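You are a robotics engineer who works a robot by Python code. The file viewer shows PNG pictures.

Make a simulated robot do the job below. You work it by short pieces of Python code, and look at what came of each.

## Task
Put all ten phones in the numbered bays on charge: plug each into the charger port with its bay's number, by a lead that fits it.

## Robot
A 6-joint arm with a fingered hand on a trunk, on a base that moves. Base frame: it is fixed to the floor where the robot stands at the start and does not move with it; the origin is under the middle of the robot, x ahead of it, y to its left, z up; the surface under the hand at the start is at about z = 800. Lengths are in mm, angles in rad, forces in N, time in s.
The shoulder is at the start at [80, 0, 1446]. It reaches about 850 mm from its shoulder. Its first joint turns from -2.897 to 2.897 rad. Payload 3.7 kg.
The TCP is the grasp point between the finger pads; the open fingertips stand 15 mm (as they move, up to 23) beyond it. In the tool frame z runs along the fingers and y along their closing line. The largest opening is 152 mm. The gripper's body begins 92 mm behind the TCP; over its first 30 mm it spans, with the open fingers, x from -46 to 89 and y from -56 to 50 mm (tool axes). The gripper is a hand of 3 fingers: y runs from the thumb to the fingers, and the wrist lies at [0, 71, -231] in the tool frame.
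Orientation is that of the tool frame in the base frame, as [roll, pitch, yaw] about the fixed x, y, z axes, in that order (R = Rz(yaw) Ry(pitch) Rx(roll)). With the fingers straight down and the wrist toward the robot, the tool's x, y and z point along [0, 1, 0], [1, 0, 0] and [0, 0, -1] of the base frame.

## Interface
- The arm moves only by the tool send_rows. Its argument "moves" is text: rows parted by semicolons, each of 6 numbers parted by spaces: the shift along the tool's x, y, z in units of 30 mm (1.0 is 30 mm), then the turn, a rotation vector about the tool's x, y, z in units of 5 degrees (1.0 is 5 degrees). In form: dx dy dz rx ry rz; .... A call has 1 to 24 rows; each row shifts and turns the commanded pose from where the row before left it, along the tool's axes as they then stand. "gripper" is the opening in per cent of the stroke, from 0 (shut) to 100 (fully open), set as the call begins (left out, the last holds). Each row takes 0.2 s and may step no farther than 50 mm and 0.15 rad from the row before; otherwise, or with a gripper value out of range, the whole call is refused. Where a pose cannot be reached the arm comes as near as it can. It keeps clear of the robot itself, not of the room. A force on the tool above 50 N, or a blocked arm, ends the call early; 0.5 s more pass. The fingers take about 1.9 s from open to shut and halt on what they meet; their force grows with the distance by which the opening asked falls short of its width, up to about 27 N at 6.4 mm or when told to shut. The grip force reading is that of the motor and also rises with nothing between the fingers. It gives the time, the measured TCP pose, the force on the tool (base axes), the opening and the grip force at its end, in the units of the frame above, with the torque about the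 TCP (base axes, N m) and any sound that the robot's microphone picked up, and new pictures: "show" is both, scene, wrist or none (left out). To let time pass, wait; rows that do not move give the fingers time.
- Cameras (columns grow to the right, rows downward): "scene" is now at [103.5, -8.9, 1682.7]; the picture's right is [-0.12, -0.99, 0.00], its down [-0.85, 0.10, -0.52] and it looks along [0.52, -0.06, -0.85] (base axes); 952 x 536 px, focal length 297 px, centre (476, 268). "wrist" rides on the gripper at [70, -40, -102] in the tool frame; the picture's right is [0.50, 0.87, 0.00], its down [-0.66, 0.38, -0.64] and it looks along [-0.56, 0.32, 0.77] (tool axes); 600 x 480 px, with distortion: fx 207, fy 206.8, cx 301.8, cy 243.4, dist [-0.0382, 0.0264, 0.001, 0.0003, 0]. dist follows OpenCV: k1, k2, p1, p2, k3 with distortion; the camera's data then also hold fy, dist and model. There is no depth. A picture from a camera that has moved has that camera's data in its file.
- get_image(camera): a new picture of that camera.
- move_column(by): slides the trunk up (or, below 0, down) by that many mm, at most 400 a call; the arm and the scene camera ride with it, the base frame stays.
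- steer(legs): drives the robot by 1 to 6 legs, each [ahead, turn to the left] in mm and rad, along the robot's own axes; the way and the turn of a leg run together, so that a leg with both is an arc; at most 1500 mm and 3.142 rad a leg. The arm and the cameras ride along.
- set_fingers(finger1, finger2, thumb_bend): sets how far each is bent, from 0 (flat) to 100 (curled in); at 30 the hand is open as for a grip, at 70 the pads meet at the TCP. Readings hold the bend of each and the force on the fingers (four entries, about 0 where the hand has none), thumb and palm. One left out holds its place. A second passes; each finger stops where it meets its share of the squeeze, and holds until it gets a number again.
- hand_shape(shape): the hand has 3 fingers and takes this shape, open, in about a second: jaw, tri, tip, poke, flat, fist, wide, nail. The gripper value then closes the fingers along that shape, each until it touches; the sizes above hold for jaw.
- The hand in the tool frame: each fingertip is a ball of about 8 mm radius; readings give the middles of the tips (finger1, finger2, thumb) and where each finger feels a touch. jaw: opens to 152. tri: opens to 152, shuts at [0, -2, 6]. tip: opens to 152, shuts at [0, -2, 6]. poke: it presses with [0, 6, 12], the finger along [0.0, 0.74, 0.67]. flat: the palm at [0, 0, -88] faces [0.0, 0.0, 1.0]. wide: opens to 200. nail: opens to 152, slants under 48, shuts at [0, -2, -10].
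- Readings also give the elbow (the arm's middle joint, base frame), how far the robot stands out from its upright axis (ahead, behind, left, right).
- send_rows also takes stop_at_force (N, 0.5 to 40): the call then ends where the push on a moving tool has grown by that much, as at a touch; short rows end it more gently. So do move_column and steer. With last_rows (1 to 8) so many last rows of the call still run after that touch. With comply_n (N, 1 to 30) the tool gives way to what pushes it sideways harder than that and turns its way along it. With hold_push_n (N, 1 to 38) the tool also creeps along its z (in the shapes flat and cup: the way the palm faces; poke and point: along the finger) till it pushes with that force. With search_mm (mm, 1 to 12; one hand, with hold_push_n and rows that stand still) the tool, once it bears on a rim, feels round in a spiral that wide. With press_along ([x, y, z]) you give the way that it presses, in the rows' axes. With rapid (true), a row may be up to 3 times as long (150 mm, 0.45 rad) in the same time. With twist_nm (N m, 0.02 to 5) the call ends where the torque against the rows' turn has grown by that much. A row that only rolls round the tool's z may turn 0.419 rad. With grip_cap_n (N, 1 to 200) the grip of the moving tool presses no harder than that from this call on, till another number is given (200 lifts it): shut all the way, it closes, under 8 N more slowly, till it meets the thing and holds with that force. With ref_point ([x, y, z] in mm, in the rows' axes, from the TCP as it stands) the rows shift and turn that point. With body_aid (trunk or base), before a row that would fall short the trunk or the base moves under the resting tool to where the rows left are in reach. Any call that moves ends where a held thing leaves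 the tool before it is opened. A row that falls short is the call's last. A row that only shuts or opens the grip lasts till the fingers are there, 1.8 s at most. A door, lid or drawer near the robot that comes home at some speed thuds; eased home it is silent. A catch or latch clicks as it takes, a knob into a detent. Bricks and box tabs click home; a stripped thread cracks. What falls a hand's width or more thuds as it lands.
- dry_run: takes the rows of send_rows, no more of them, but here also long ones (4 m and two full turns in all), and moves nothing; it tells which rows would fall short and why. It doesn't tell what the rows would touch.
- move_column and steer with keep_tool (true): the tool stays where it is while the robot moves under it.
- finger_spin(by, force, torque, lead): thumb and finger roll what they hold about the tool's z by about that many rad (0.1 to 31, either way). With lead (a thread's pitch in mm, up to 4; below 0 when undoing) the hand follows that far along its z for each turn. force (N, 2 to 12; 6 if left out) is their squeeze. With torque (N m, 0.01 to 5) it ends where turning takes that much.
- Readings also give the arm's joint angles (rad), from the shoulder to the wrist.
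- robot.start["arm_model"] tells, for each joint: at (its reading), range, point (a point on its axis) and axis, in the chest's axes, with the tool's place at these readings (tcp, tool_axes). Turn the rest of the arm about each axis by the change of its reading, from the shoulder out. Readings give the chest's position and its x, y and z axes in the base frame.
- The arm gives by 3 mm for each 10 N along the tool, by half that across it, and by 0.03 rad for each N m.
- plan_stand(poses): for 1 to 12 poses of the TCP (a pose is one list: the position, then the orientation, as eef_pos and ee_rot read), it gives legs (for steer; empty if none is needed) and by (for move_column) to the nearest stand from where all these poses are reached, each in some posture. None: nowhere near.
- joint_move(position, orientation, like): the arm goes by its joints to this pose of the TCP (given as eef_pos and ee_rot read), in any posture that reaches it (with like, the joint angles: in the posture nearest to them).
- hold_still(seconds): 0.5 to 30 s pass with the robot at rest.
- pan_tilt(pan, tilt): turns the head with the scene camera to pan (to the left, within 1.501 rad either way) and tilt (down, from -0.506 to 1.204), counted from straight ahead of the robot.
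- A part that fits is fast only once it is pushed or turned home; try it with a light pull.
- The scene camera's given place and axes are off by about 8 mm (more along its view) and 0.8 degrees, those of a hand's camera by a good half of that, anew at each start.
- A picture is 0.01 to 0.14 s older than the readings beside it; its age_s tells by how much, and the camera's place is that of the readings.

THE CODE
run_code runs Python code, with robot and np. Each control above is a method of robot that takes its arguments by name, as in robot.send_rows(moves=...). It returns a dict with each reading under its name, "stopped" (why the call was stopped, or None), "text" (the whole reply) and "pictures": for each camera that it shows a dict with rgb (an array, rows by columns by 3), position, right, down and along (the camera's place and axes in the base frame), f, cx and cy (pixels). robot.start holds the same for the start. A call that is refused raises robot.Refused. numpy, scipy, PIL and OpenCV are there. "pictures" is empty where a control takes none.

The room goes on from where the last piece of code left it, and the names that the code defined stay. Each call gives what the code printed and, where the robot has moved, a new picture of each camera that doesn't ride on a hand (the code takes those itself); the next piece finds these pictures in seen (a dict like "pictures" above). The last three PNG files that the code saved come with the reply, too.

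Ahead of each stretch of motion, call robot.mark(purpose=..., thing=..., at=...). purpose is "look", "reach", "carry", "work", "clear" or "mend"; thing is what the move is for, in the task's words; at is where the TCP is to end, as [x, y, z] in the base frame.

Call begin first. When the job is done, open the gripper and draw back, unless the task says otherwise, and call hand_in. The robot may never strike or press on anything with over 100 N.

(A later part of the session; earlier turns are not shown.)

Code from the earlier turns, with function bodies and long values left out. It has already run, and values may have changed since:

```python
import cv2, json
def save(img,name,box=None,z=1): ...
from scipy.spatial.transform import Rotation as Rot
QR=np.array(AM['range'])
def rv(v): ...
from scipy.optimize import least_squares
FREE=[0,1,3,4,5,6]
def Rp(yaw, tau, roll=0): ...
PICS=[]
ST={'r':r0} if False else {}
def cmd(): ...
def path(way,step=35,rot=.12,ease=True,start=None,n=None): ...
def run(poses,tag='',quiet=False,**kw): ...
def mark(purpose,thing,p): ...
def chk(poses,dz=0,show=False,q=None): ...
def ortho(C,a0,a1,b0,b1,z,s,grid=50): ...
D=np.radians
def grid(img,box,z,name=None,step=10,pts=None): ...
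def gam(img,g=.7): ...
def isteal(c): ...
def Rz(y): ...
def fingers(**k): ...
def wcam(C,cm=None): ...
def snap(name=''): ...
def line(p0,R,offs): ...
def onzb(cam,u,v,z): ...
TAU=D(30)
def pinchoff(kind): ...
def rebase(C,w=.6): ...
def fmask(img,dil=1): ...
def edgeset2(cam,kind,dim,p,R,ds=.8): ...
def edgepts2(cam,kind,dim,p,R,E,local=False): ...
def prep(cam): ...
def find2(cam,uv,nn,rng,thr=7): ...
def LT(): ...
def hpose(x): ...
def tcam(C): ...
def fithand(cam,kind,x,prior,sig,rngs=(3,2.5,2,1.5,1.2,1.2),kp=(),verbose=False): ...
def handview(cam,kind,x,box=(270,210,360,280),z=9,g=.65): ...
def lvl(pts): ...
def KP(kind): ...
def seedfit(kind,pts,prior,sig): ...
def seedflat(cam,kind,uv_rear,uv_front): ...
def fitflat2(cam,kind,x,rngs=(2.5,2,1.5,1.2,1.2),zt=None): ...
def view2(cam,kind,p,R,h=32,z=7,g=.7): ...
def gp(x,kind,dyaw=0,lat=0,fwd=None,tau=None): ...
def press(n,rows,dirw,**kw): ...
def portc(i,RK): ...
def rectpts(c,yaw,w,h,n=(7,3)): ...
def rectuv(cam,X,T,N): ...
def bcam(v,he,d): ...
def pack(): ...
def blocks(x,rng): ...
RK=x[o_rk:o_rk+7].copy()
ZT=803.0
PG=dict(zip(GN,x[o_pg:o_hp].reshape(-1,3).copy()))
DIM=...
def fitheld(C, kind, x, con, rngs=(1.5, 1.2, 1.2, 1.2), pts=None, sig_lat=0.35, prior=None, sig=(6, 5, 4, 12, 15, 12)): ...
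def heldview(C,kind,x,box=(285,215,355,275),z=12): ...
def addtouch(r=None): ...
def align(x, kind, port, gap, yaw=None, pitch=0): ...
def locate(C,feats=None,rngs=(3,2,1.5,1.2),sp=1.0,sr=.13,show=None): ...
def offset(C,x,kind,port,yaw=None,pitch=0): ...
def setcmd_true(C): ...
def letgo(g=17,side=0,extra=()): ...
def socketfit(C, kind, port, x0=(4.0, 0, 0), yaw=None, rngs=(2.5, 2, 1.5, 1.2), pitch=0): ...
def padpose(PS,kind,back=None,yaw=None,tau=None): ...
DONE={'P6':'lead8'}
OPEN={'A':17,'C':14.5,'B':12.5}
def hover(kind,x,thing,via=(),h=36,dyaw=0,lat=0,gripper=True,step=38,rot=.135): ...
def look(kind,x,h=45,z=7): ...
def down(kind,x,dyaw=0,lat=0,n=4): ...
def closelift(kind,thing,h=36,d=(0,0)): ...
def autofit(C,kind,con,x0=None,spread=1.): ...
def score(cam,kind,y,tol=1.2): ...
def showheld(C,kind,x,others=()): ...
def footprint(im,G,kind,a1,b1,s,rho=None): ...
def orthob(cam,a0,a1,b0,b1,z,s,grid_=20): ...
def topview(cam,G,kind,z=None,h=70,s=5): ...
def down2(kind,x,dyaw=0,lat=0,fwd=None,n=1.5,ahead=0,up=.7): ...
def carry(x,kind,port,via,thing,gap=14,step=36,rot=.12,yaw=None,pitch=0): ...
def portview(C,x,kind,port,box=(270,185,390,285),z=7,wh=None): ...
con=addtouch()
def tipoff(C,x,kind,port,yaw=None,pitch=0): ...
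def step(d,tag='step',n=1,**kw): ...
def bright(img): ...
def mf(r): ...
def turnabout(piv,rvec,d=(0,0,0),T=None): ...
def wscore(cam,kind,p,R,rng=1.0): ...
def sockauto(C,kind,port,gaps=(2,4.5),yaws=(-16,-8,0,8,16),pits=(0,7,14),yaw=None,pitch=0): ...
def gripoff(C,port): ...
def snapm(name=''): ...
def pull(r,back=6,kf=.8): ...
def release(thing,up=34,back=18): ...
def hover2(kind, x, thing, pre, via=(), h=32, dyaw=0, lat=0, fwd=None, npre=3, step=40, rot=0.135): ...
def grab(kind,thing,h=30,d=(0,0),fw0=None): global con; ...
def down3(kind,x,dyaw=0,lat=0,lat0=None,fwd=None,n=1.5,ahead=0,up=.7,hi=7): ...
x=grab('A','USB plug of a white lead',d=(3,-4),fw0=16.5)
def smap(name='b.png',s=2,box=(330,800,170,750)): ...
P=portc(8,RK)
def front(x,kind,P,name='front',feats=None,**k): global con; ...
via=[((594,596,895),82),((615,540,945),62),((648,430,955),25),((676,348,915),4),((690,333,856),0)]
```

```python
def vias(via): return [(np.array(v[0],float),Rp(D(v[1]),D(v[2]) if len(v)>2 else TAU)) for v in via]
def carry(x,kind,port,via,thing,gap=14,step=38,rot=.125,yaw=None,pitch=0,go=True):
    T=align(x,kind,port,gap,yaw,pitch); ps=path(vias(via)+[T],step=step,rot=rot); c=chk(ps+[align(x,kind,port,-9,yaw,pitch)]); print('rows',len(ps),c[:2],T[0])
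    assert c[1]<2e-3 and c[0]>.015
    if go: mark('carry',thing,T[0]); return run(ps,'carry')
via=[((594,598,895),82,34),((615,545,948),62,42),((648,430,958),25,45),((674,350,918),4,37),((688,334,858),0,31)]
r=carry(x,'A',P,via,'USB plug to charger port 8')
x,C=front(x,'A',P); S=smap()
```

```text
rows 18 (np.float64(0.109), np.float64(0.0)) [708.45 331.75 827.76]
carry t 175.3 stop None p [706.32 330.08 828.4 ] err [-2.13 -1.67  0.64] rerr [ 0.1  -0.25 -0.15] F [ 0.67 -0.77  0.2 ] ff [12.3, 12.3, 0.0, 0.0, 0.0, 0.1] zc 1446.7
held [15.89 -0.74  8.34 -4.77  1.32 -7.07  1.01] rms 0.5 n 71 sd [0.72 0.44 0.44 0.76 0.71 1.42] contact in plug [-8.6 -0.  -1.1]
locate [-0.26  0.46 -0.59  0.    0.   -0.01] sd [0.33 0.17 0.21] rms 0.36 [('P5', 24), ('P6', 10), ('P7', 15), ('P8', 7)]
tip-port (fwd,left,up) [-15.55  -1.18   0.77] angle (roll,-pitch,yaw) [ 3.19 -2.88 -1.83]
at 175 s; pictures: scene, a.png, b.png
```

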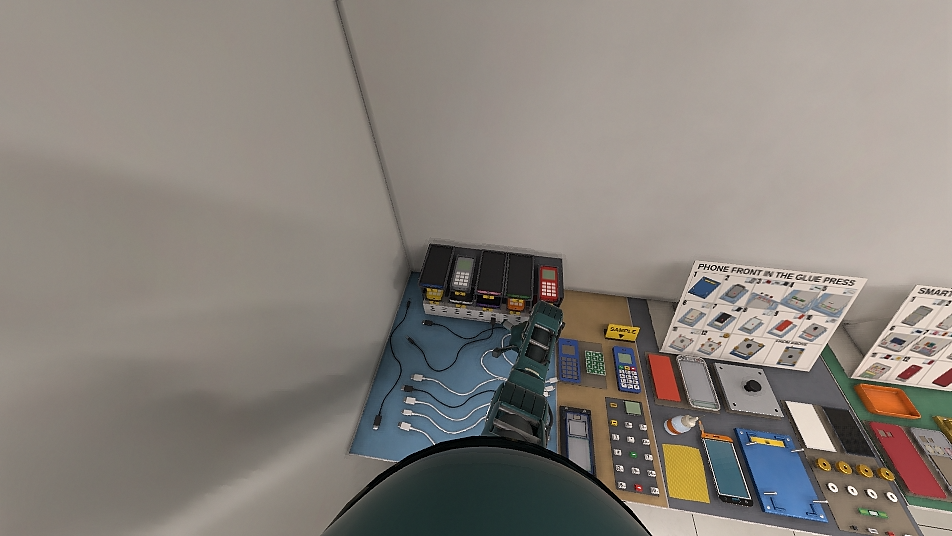

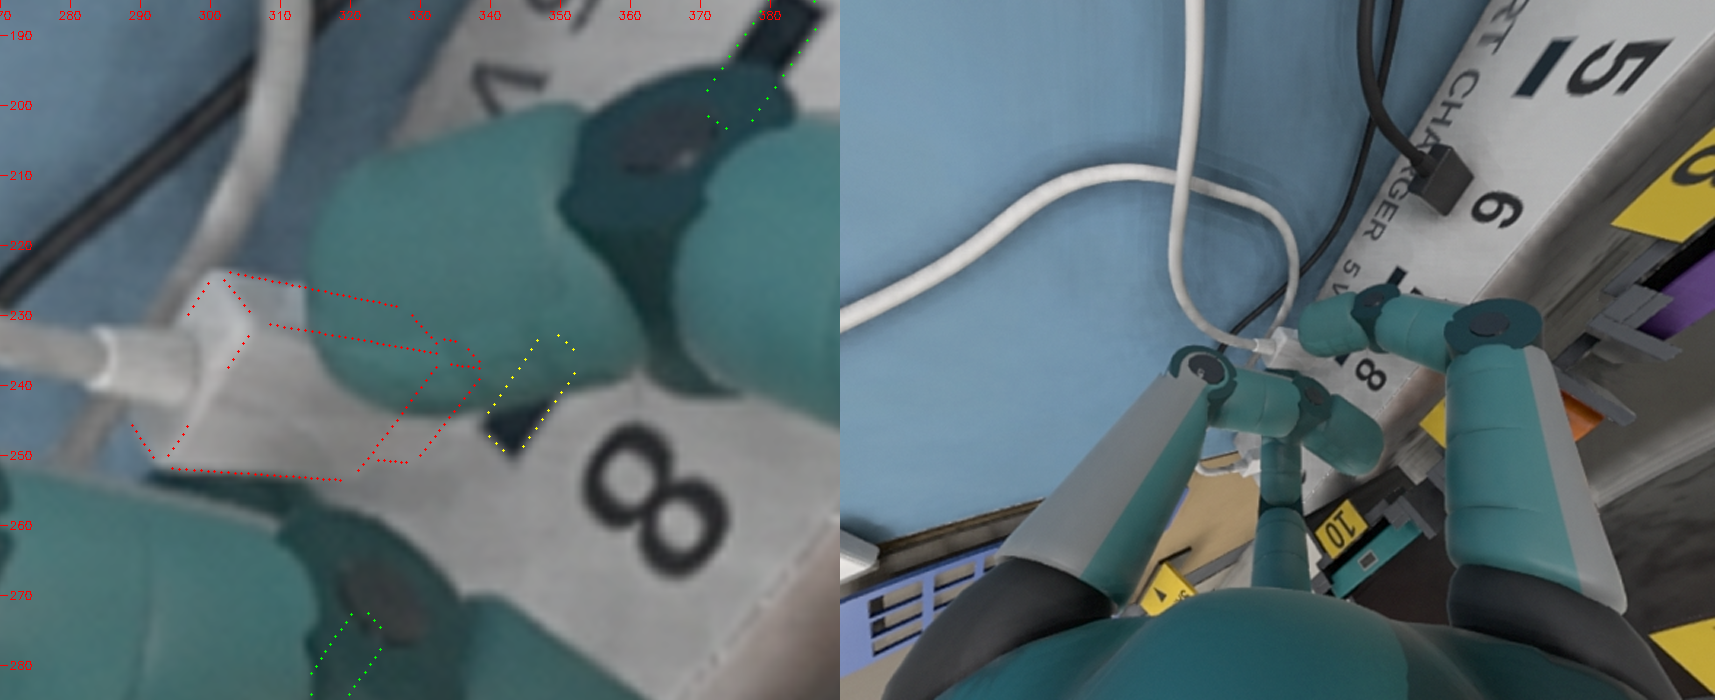

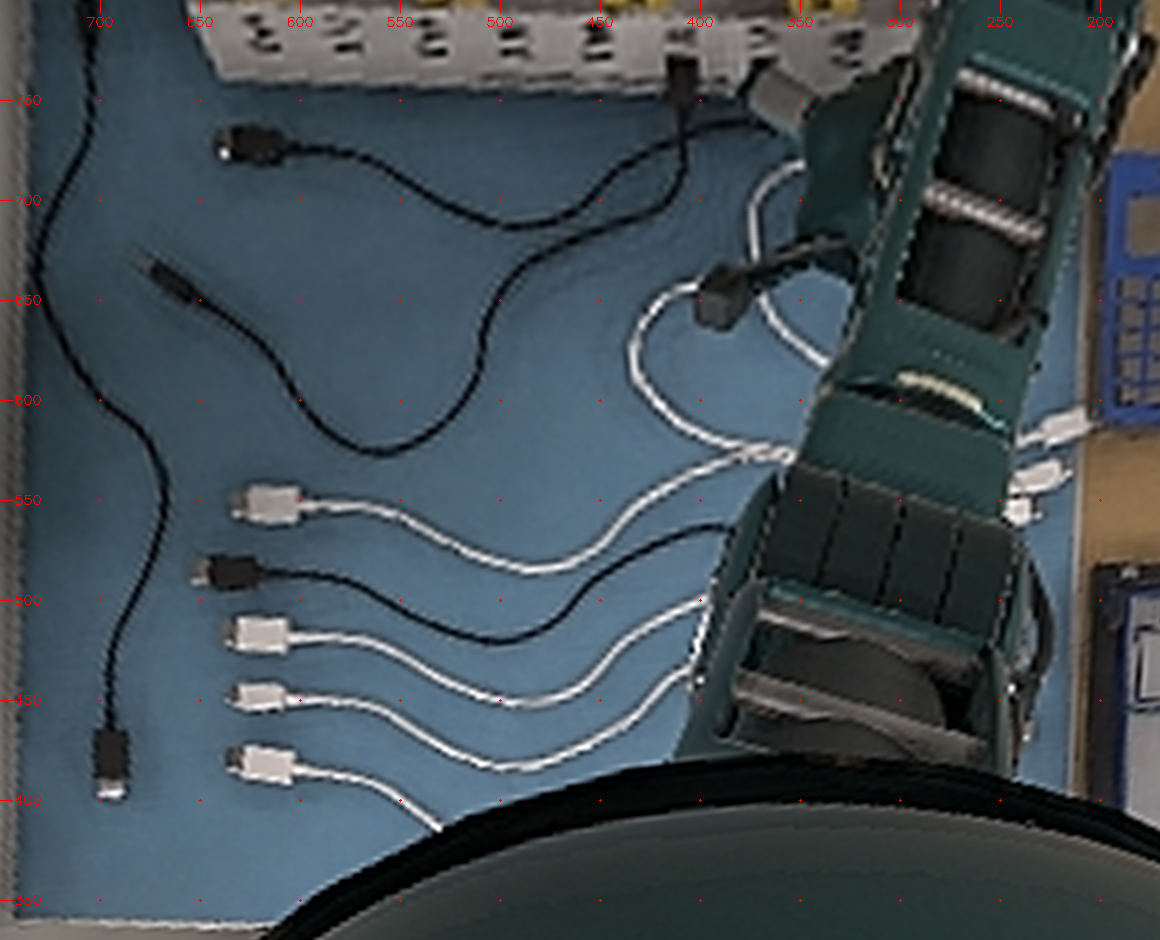

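```python
ZB=(305,222,355,268)
def zoomview(C,x,kind,P,box=ZB,wh=None):
    z=800//(box[2]-box[0]); save(np.hstack([portview(C,x,kind,P,box=box,z=z,wh=wh),grid(bright(C['rgb']),box,z)]),'a.png')
def approach(C,x,kind,P,thing,gap=3,feats=None,**k):
    global con
    setcmd_true(C); T=align(x,kind,P,gap,**k); mark('work',thing,align(x,kind,P,-4.3,**k)[0]); run(path([T],step=6,rot=.04),'near',quiet=True)
    C=snap('near'); con=addtouch(); x2=fitheld(C,kind,x,con); locate(C,feats); x=(x+x2)/2; offset(C,x,kind,P,**k); return x,C
def slide(C,x,kind,P,depth=3.5,bias=(0,0),feats=None,f=4,ds=1.5,wh=None,**k):
    setcmd_true(C); o=tipoff(C,x,kind,P,**k); p,R=cmd(); Rw=Rz(k.get('yaw') or RK[4])@rv([0,-k.get('pitch',0),0]); n=int(np.ceil((depth-o[0]-.6)/ds)); dd=np.r_[.6,np.linspace(.6,depth-o[0],n+1)[1:],depth-o[0],depth-o[0]]
    r=run(line(p,R,[Rw@[d,bias[0]-o[1],bias[1]-o[2]] for d in dd]),'slide',stop_at_force=f); return check(x,kind,P,feats,wh,**k)
def check(x,kind,P,feats=None,wh=None,**k):
    r=ST['r']; C=snapm('in'); locate(C,feats); x3=fitheld(C,kind,x,con); offset(C,x3,kind,P,**k); print('force',mf(r),r.get('heard')); zoomview(C,x3,kind,P,wh=wh); return x3,C
x,C=approach(C,x,'A',P,'USB plug into charger port 8')
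x3,C=slide(C,x,'A',P)
```

```text
held [16.25 -0.61  8.43 -4.    2.22 -8.17  1.02] rms 0.48 n 77 sd [0.67 0.43 0.41 0.51 0.5  1.3 ] contact in plug [-8.9 -0.1 -1.3]
locate [-0.37 -0.02  0.42  0.42 -0.01 -0.19] sd [0.27 0.22 0.19] rms 0.63 [('P5', 24), ('P6', 10), ('P7', 16), ('P10', 12)]
tip-port (fwd,left,up) [-3.64 -0.64  0.84] angle (roll,-pitch,yaw) [-0.28 -0.53  0.04]
slide t 178.5 stop stopped in row 7: the force on the tool changed by as much as was asked; the commanded pose now lies on the row's line, as far along as the tool got p [723.86 331.69 826.9 ] err [0. 0. 0.] rerr [0. 0. 0.] F [ 0.29  0.54 -0.7 ] ff [12.2, 12.5, 0.0, 0.2, 0.1, 0.1] zc 1446.7
locate [-0.38  0.11 -0.35  0.31 -0.   -0.31] sd [0.21 0.23 0.16] rms 0.68 [('P5', 24), ('P6', 11), ('P7', 14), ('P8', 9), ('P10', 14)]
held [16.12 -0.59  8.49 -3.81  3.13 -8.99  1.01] rms 0.46 n 86 sd [0.67 0.44 0.42 0.49 0.51 1.41] contact in plug [-8.7 -0.  -1.2]
tip-port (fwd,left,up) [ 0.66  0.55 -0.97] angle (roll,-pitch,yaw) [-1.62 -2.04  0.33]
force [ 0.29  0.54 -0.7 ] None
at 178 s; pictures: scene, a.png
```

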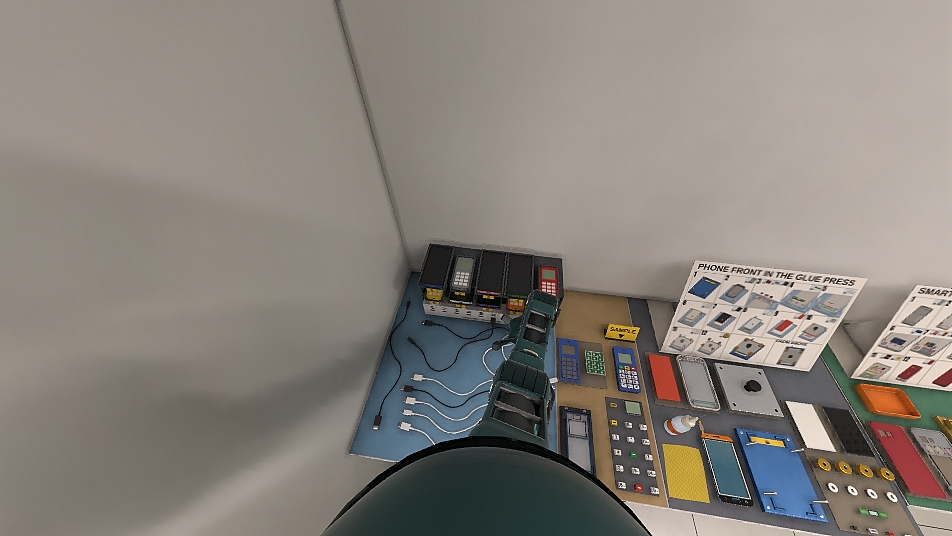

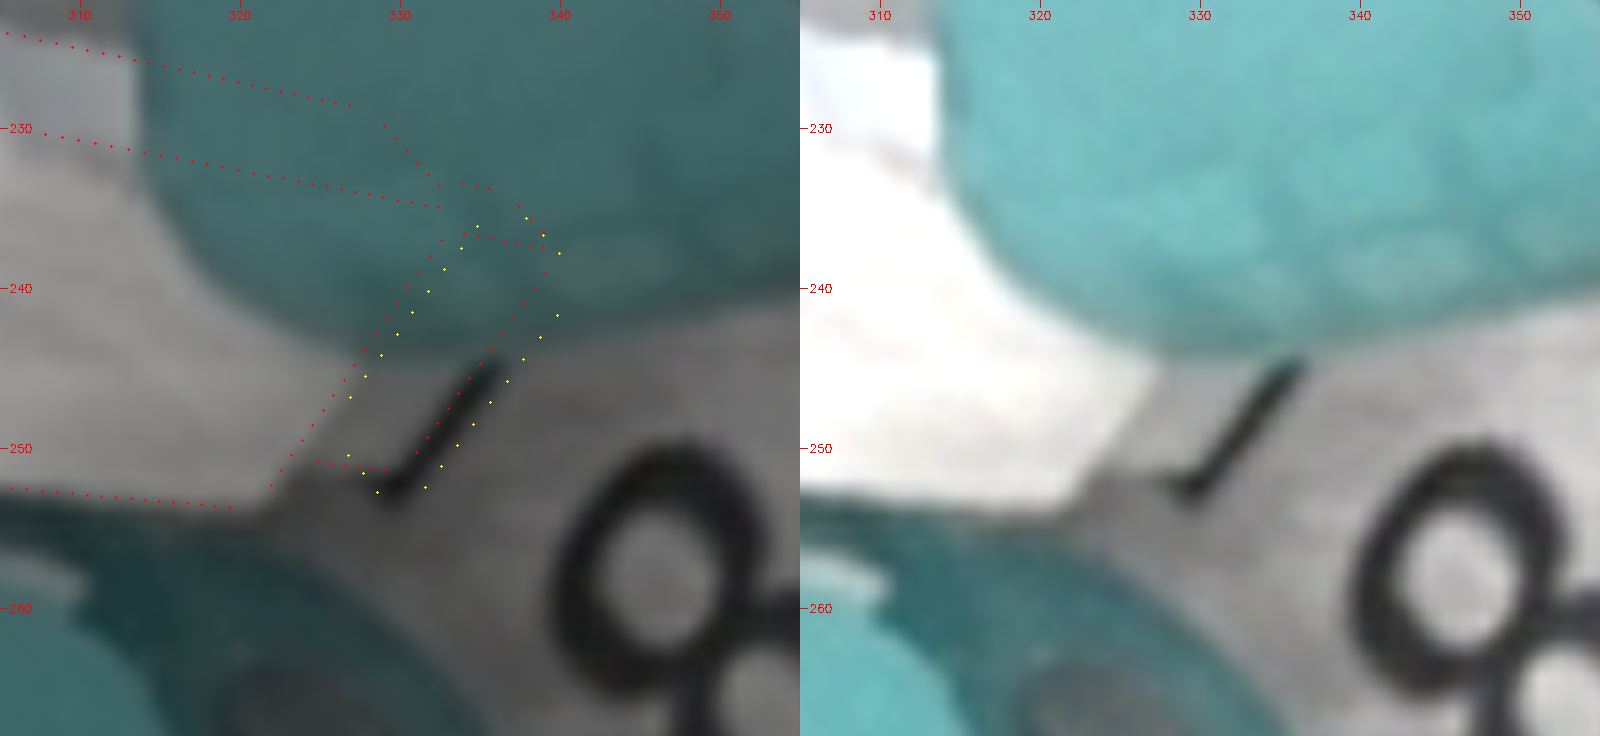

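```python
def pfe(skip=()): return [('P%d'%i,)+rectpts(portc(i,RK),RK[4],RK[5],RK[6],n=(9,3)) for i in range(1,11) if 'P%d'%i not in DONE and i not in skip]
FE=pfe((8,))
locate(C,FE); offset(C,x3,'A',P)
p,R=cmd(); Rw=Rz(RK[4])
r=run(line(p,R,[Rw@[d,-.7,.7+.12*d] for d in (-.2,.8,2.2,3.6,4.6,4.6,4.6)]),'slide')
x3,C=check(x3,'A',P,FE)
```

```text
locate [-0.02 -0.03 -0.08  0.01  0.   -0.01] sd [0.4  0.22 0.28] rms 0.19 [('P5', 24), ('P7', 14)]
tip-port (fwd,left,up) [ 1.02  0.51 -0.7 ] angle (roll,-pitch,yaw) [-1.79 -2.04  0.51]
slide t 179.9 stop None p [725.42 330.11 825.7 ] err [-3.04 -0.84 -2.45] rerr [-0.02  0.23 -0.14] F [-4.15 -0.96 -0.3 ] ff [13.0, 13.9, 0.0, 0.0, 0.0, 0.0] zc 1447.1
locate [-0.53  0.79 -0.19  0.01  0.    0.  ] sd [0.49 0.22 0.33] rms 0.2 [('P5', 21), ('P7', 14)]
held [15.76 -0.73  8.92 -5.09  5.77 -8.59  1.02] rms 0.59 n 84 sd [0.69 0.46 0.43 0.49 0.51 1.33] contact in plug [-8.5 -0.1 -1.3]
tip-port (fwd,left,up) [ 2.49 -0.27 -0.99] angle (roll,-pitch,yaw) [-1.44 -4.14 -1.21]
force [-3.95 -1.12 -0.32] None
at 180 s; pictures: scene, a.png
```

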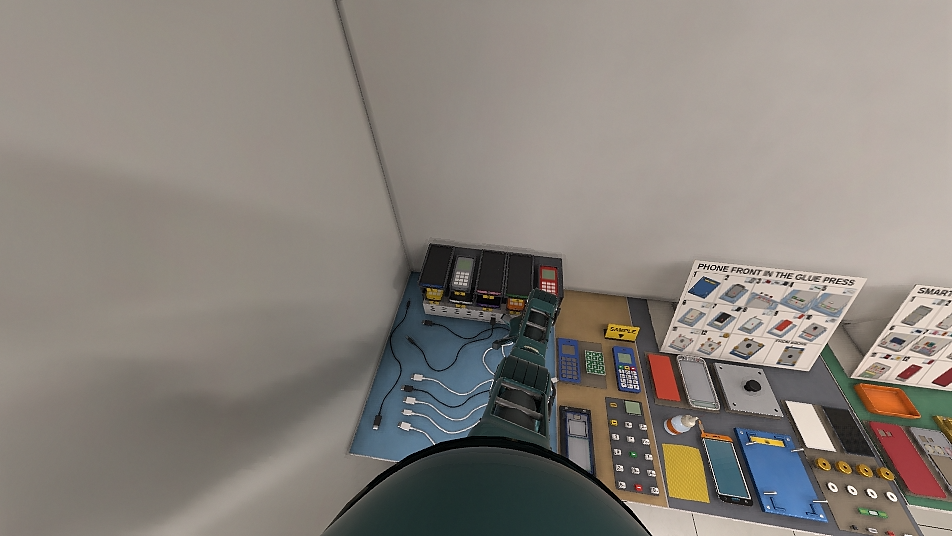

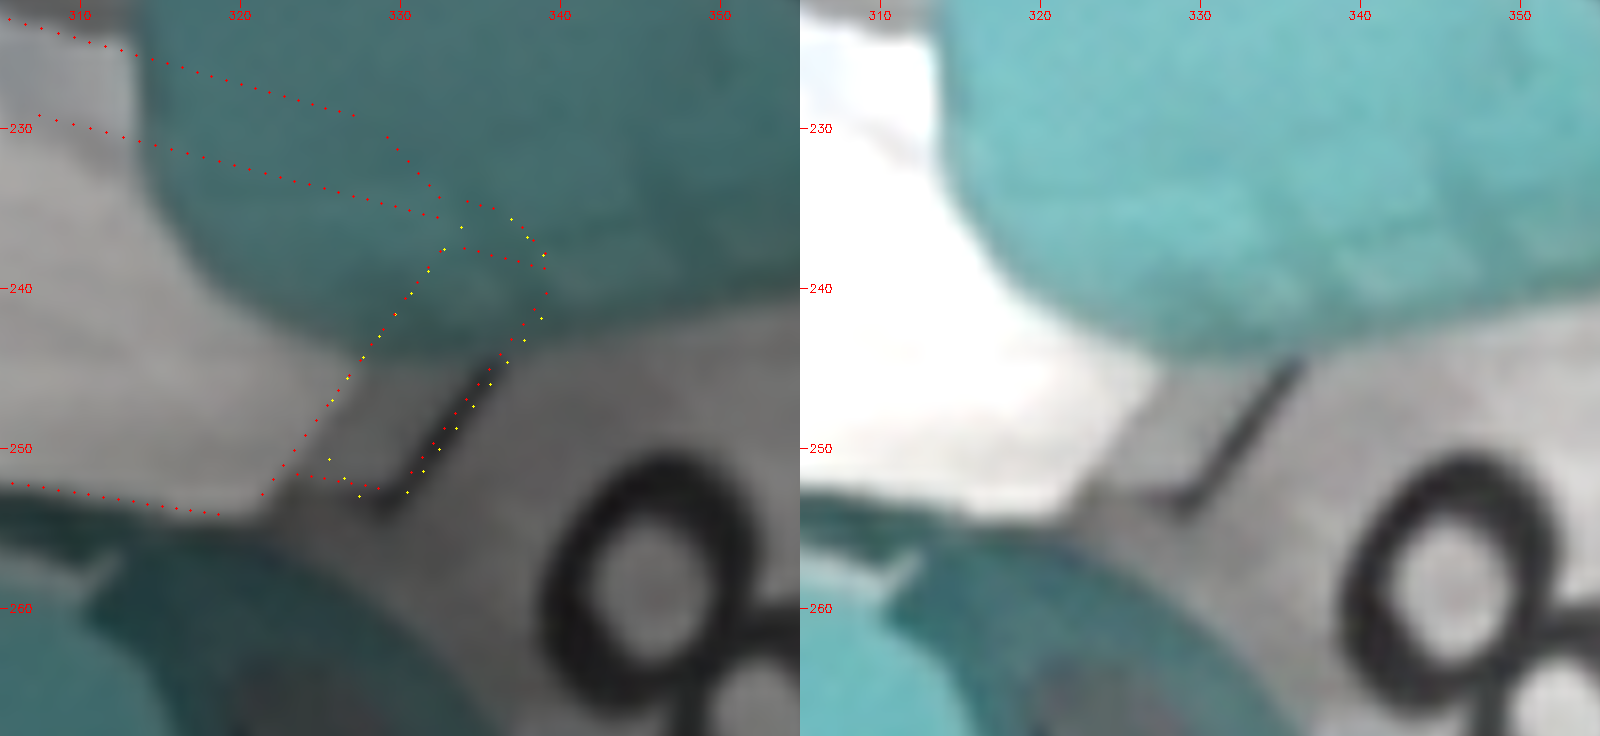

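```python
p,R=cmd()
r=run(line(p,R,[Rw@[d,-1.2,1.6] for d in (-2,-1.5,0,1,1,1)]),'slide')
x3,C=check(x3,'A',P,FE)
```

```text
slide t 181.2 stop None p [725.39 329.75 829.  ] err [-4.05  0.01 -0.75] rerr [ 0.1   0.18 -0.15] F [-5.46  1.44 -1.8 ] ff [13.9, 16.1, 0.0, 0.0, 0.0, 0.0] zc 1447.1
locate [-0.03  0.6  -0.51 -0.02  0.    0.01] sd [0.48 0.23 0.34] rms 0.2 [('P5', 19), ('P7', 18)]
held [ 15.5   -0.58   7.76  -4.29   0.55 -10.35   1.02] rms 0.54 n 84 sd [0.69 0.45 0.44 0.5  0.5  1.27] contact in plug [-8.1 -0.1 -0.9]
tip-port (fwd,left,up) [ 3.27 -0.74 -0.78] angle (roll,-pitch,yaw) [-3.06  0.83  0.25]
force [-6.34  0.86 -0.95] None
at 181 s; pictures: scene, a.png
```

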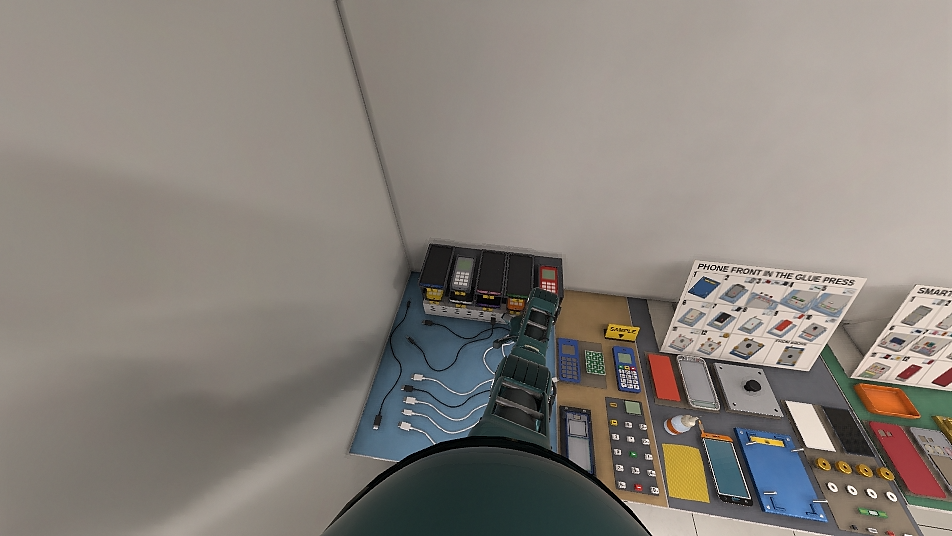

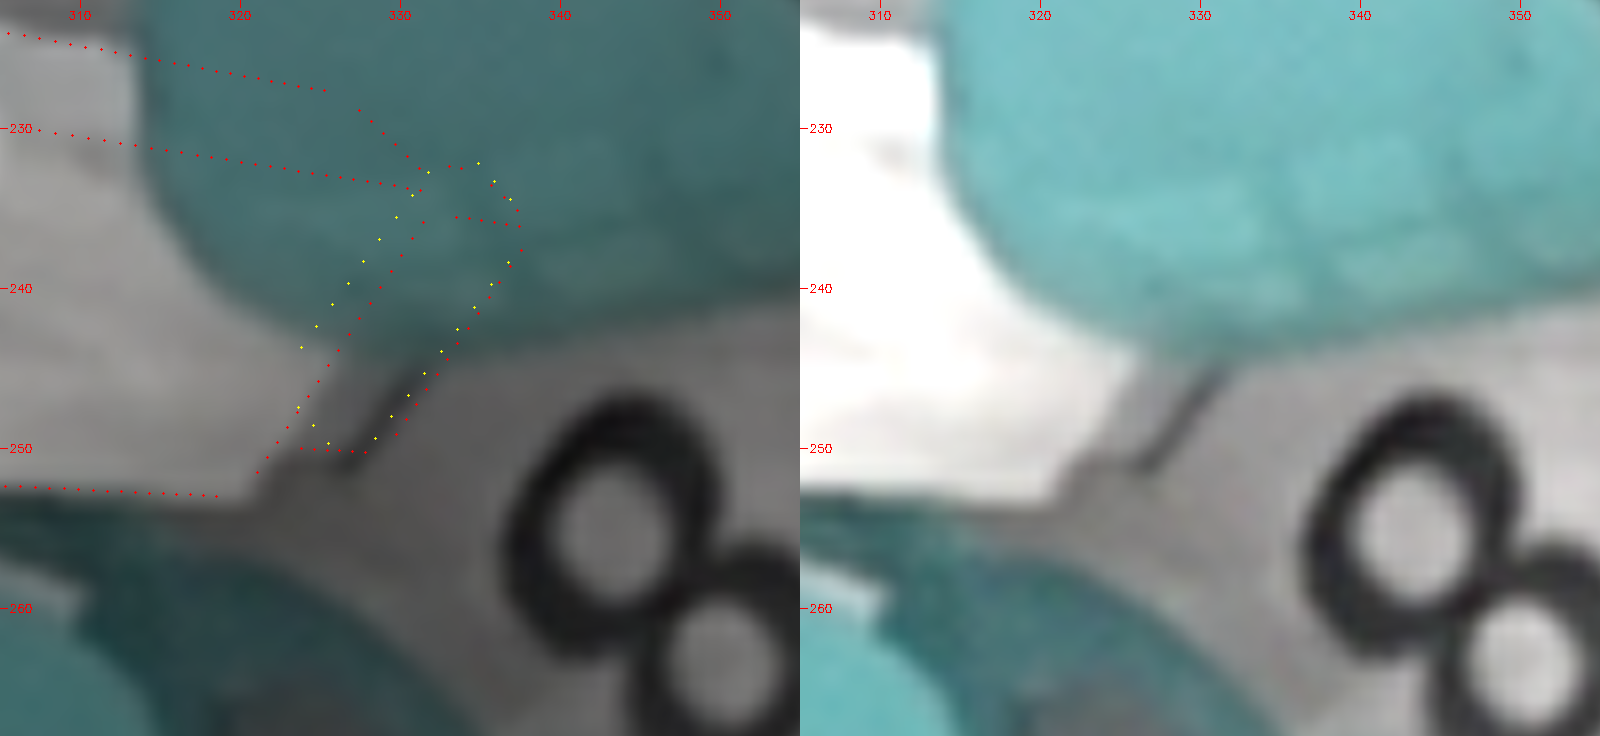

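```python
def regrip_prep(kind,P,thing,feats,**k):
    r=ST['r']; F=mf(r); p,R=cmd(); Rw=Rz(RK[4]); mark('clear',thing,p+[-15,0,29])
    lat=Rw@[0,F[1]*.7,F[2]*.7]
    run([(p+lat+Rw@[.5,0,0],R),(p+lat+Rw@[F[0]*.65,0,0],R)],'unload',quiet=True)
    letgo(OPEN[kind]); b={'A':61.5,'C':63,'B':64}[kind]; fingers(finger1=b,finger2=b,thumb_bend=100)
    C=snap('hang'); locate(C,feats); y,PS=sockauto(C,kind,P,gaps=(3,5.5),**k); return C,y,PS
C,y,PS=regrip_prep('A',P,'USB plug in charger port 8',FE)
```

```text
let go t 183.8 stop None p [712.88 330.07 856.8 ] err [-0.45 -0.3  -1.29] rerr [-0.07  0.17 -0.09] F [ 0.4  -0.31  1.2 ] ff [0.0, 0.1, 0.0, 0.0, 0.0, 0.0] zc 1446.3
fingers None [63.0, 64.0, 100.0] [(21.0, 4.0), (22.4, 4.1), (-29.2, -38.9)] [0.1, 0.0, 0.0, 0.0, 0.0, 0.0]
locate [-0.17  0.13 -0.36  0.02  0.   -0.02] sd [0.39 0.18 0.34] rms 0.16 [('P5', 24), ('P7', 24)]
[(95.0, [10.2, -9.7, -2.1, 1.2, 2.4, -11.4]), (94.4, [10.1, -9.7, -1.6, 1.1, 2.5, -11.0]), (94.4, [10.1, -9.7, -1.6, 1.1, 2.5, -11.0])]
at 185 s; pictures: scene, a.png
```

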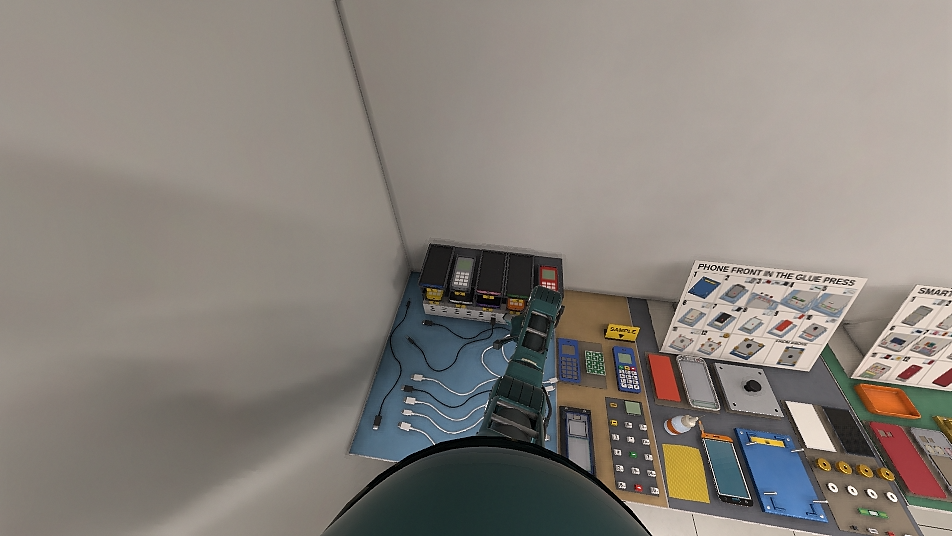

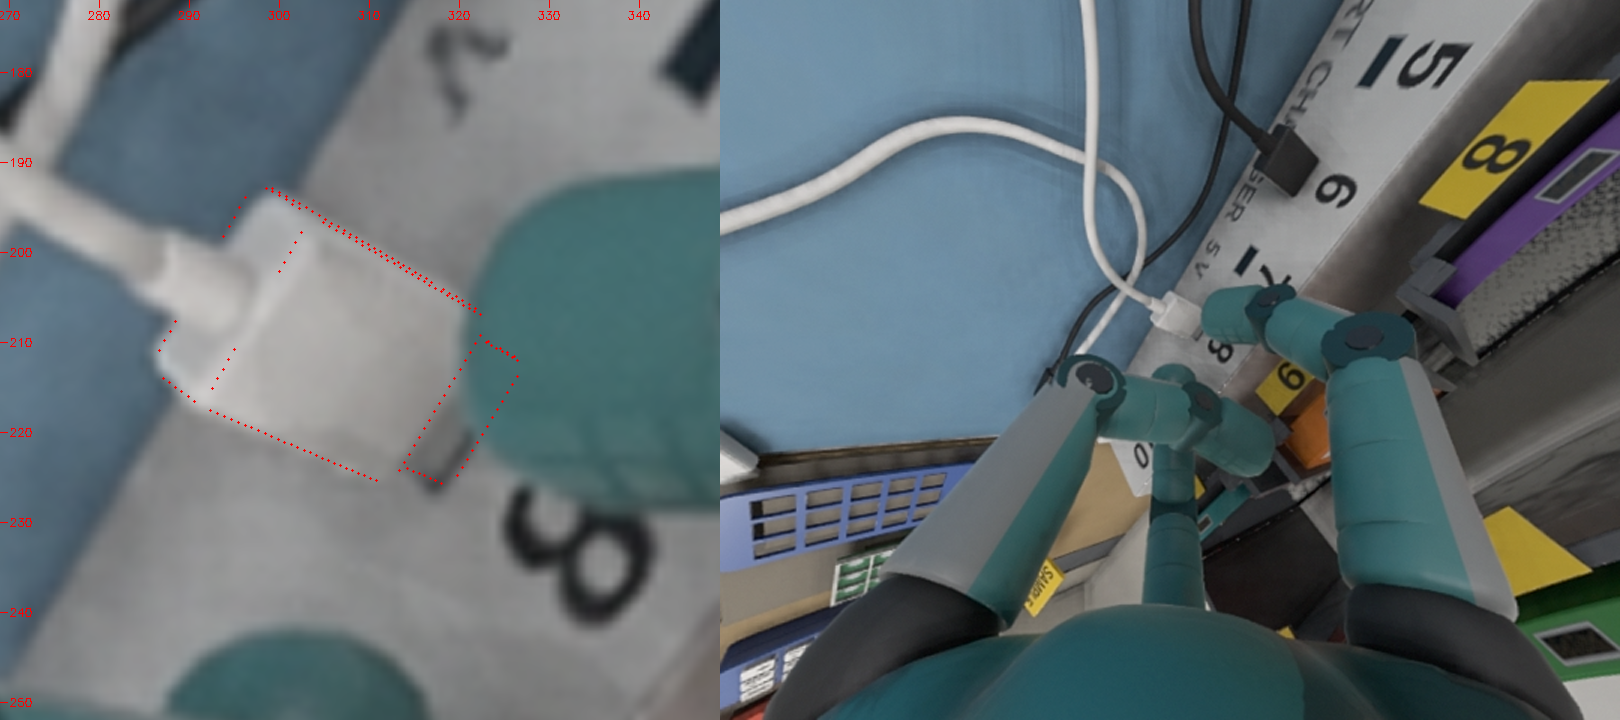

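```python
def socketfit(C,kind,port,x0=(4.,0,0),yaw=None,rngs=(2.5,2,1.5,1.2),pitch=0):
    cam=C['cam']; Rw=Rz(RK[4] if yaw is None else yaw)@rv([0,-pitch,0]); x=np.r_[x0,0,0,0.]
    def pose(y):
        R=Rw@Rot.from_euler('ZYX',[y[1],-y[2],y[5]],degrees=True).as_matrix(); return port+Rw@[0,y[3],y[4]]-R[:,0]*y[0],R
    for rng in rngs:
        p,R=pose(x); E=edgeset2(cam,kind,DIM[kind],p,R); uv,nn=edgepts2(cam,kind,DIM[kind],p,R,E); tg,w=find2(cam,uv,nn,rng); m=(w>0)&(E[:,0]==0)
        def f(y):
            e=((edgepts2(cam,kind,DIM[kind],*pose(y),E[m])[0]-tg[m])*nn[m]).sum(1)*w[m]/.9
            return np.r_[np.sign(e)*np.sqrt(2*np.log1p(e*e/2)),(y-np.r_[x0,0,0,0])/[4,6,6,.25,.2,5 if kind!='B' else 15]]
        so=least_squares(f,x); x=so.x
    print('in socket: gap,yaw,pitch,dy,dz,roll',x,'rms',np.sqrt(np.mean(so.fun**2)).round(2),m.sum()); return x,pose(x)
y,PS=sockauto(C,'A',P,gaps=(4,6.5))
```

```text
[(88.0, [6.2, -8.9, 1.6, 0.1, 0.1, -1.6]), (88.0, [6.2, -9.1, 1.6, 0.1, 0.1, -2.5]), (82.6, [6.9, -9.7, -1.4, 0.1, 0.1, -1.5])]
at 185 s; pictures: a.png
```

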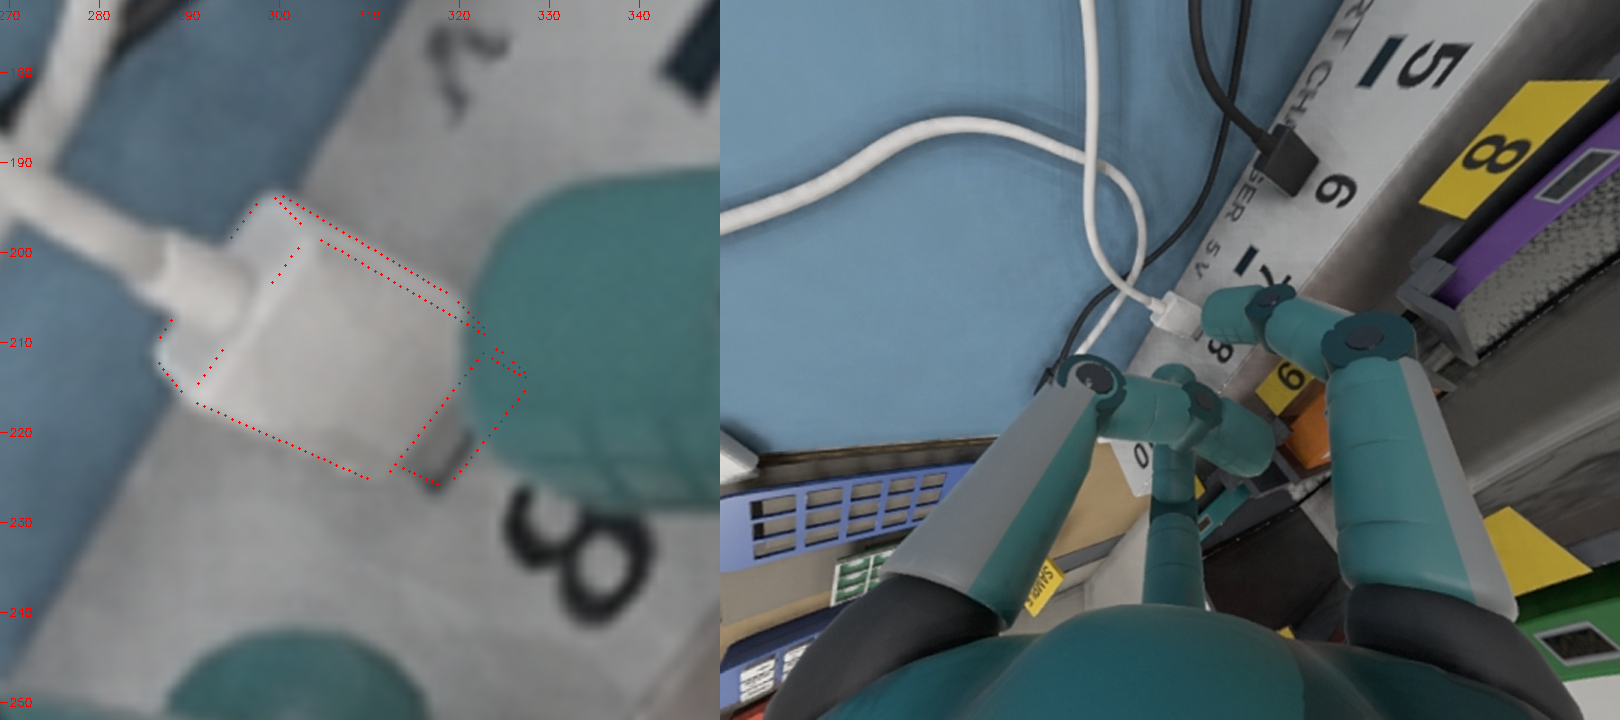

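```python
def padgrip(C,PS,kind,P,thing,feats,**k):
    setcmd_true(C); G=padpose(PS,kind,yaw=k.get('yaw')); mark('reach',thing,G[0])
    r=run(path([(G[0]+[0,0,12],G[1]),G],step=10),'to pads')
    r=fingers(finger1=70,finger2=70); print(lvl(r['touch']),mf(r))
    C=snap('pads'); locate(C,feats)
    if r['touch'][0] is None or r['touch'][1] is None: return C,None
    o=gripoff(C,P); print('grip',o); return C,o
def pushhome(o,thing,gap,over=14,sag=.24,f=19,side=-.6):
    p,R=cmd(); Rw=Rz(RK[4]); mark('work',thing,p+Rw@[gap,-o[1],-o[2]]); tot=gap+over
    ds=np.linspace(3,tot,int(np.ceil((tot-3)/3))+1)
    r=run(line(p,R,[Rw@[1.2,-o[1]*.6,-o[2]*.6]]+[Rw@[d,-o[1]+side*d/tot,-o[2]+sag*max(0,d-gap+1)] for d in ds]),'push',stop_at_force=f); print('heard',r.get('heard'),mf(r),lvl(r['touch'])); return r
C,o=padgrip(C,PS,'A',P,'USB plug in charger port 8',FE)
if o is not None and abs(o[1])<6 and abs(o[2])<4:
    r=pushhome(o,'push the USB plug home in port 8',6.2)
C=snapm('pushed'); locate(C,FE); y2,PS2=sockauto(C,'A',P,gaps=(0,2),yaws=(-6,0),pits=(0,6))
```

```text
to pads t 186.3 stop None p [713.6  334.44 839.9 ] err [-0.76  0.19  2.27] rerr [-0.11  0.23  0.22] F [-0.63 -0.65  0.4 ] ff [0.1, 0.0, 0.1, 0.0, 0.1, 0.0] zc 1446.3
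fingers None [64.0, 64.0, 100.0] [(15.3, 10.3), (16.7, 11.2), (-30.8, -40.2)] [8.0, 7.6, 0.1, 0.0, 0.1, 0.0]
[array([11.9,  7.8, -6.3]), array([12.8, -7.8, -5.3])] [-0.97 -0.44  0.49]
locate [-0.94 -0.    1.29  0.03 -0.   -0.01] sd [0.37 0.15 0.26] rms 0.31 [('P5', 24), ('P7', 24)]
grip [-21.79   2.78  -2.87]
{'heard': 'snap'}
push t 189.7 stop None p [723.5  330.07 842.7 ] err [-11.02  -0.6   -1.4 ] rerr [0.07 1.09 0.22] F [-14.18  -0.03   2.5 ] ff [13.1, 12.9, 0.1, 0.0, 0.0, 0.0] zc 1446.4
heard snap [-14.18  -0.03   2.5 ] [array([12.4,  8.2, -4.6]), array([12.5, -7.8, -5.6])]
locate [ 0.    0.1   0.3   0.04 -0.   -0.03] sd [0.35 0.14 0.29] rms 0.17 [('P5', 11), ('P7', 24)]
[(43.8, [-1.1, -0.5, 1.0, -0.1, 0.1, 3.0]), (43.8, [-1.0, -0.7, 0.9, -0.1, 0.1, 2.7]), (43.7, [-1.0, -0.6, 0.9, -0.1, 0.1, 2.7])]
at 190 s; pictures: scene, a.png
```

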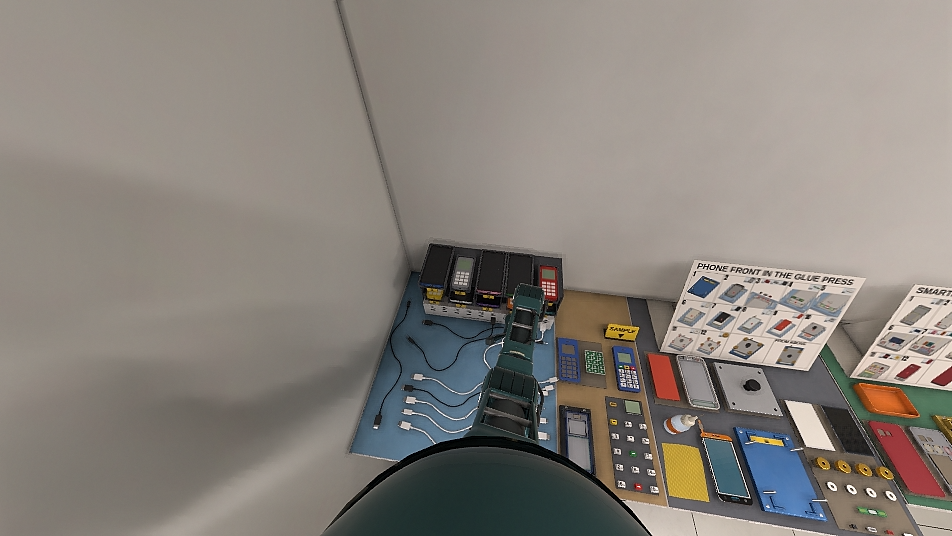

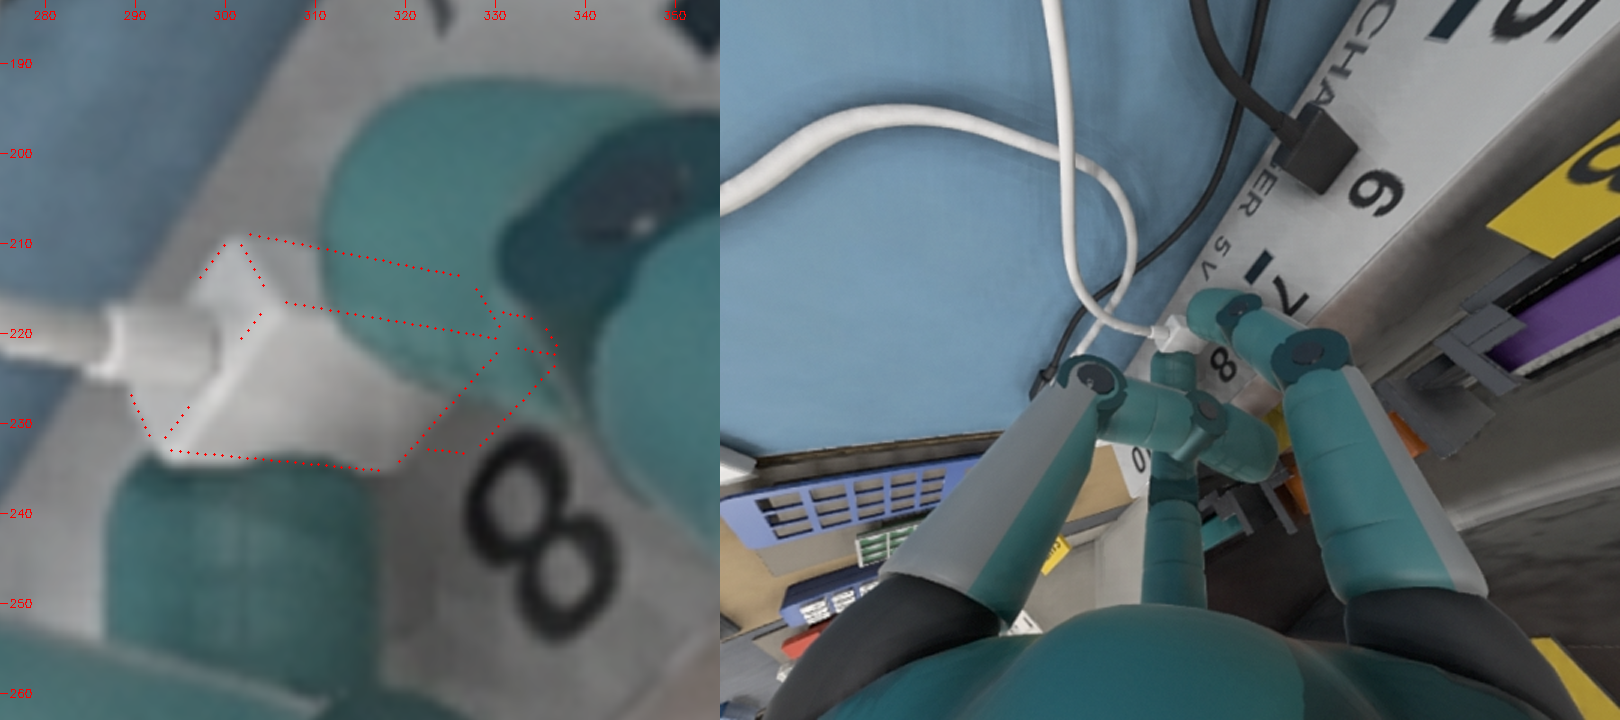

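```python
r=pull(r,4.5); F=mf(r)
if F[0]>1.8:
    DONE['P8']='lead6'; pre=release('USB plug in port 8')
    x5=hover2('A',PG['A5'],'USB plug of the next white lead',pre,via=[((675,365,908),10),((590,500,895),62)])
    cam=PICS[-1]['cam']; save(topview(cam,gp(x5,'A',0,-3,17.5),'A'),'b.png')
```

```text
pull t 190.7 stop None p [720.33 330.88 843.4 ] err [1.65 0.07 0.18] rerr [-0.06  0.17  0.05] F [ 2.6  -1.38 -1.3 ] ff [6.6, 7.6, 0.0, 0.0, 0.0, 0.1] zc 1447.3
pull force [ 1.81 -1.63 -1.76] None
fingers None [61.0, 61.0, 100.0] [(25.8, 7.5), (25.8, 7.1), (-30.8, -40.2)] [0.0, 0.1, 0.0, 0.0, 0.0, 0.1]
hover rows 15 (np.float64(0.057), np.float64(0.0))
hover t 195.8 stop None p [544.13 596.1  829.5 ] err [ 0.02 -0.26  1.9 ] rerr [0.05 0.17 0.22] F [ 0.04 -0.28  0.6 ] ff [0.0, 0.1, 0.0, 0.0, 0.1, 0.0] zc 1446.3
fingers None [69.0, 69.0, 98.0] [(21.2, -9.8), (21.7, -9.7), (-26.9, -37.8)] [0.0, 0.0, 0.0, 0.0, 0.0, 0.0]
plug [543.79 615.39] 90.0 shift [-0.11  0.23] 0.67 162 165
at 197 s; pictures: scene, a.png, b.png
```

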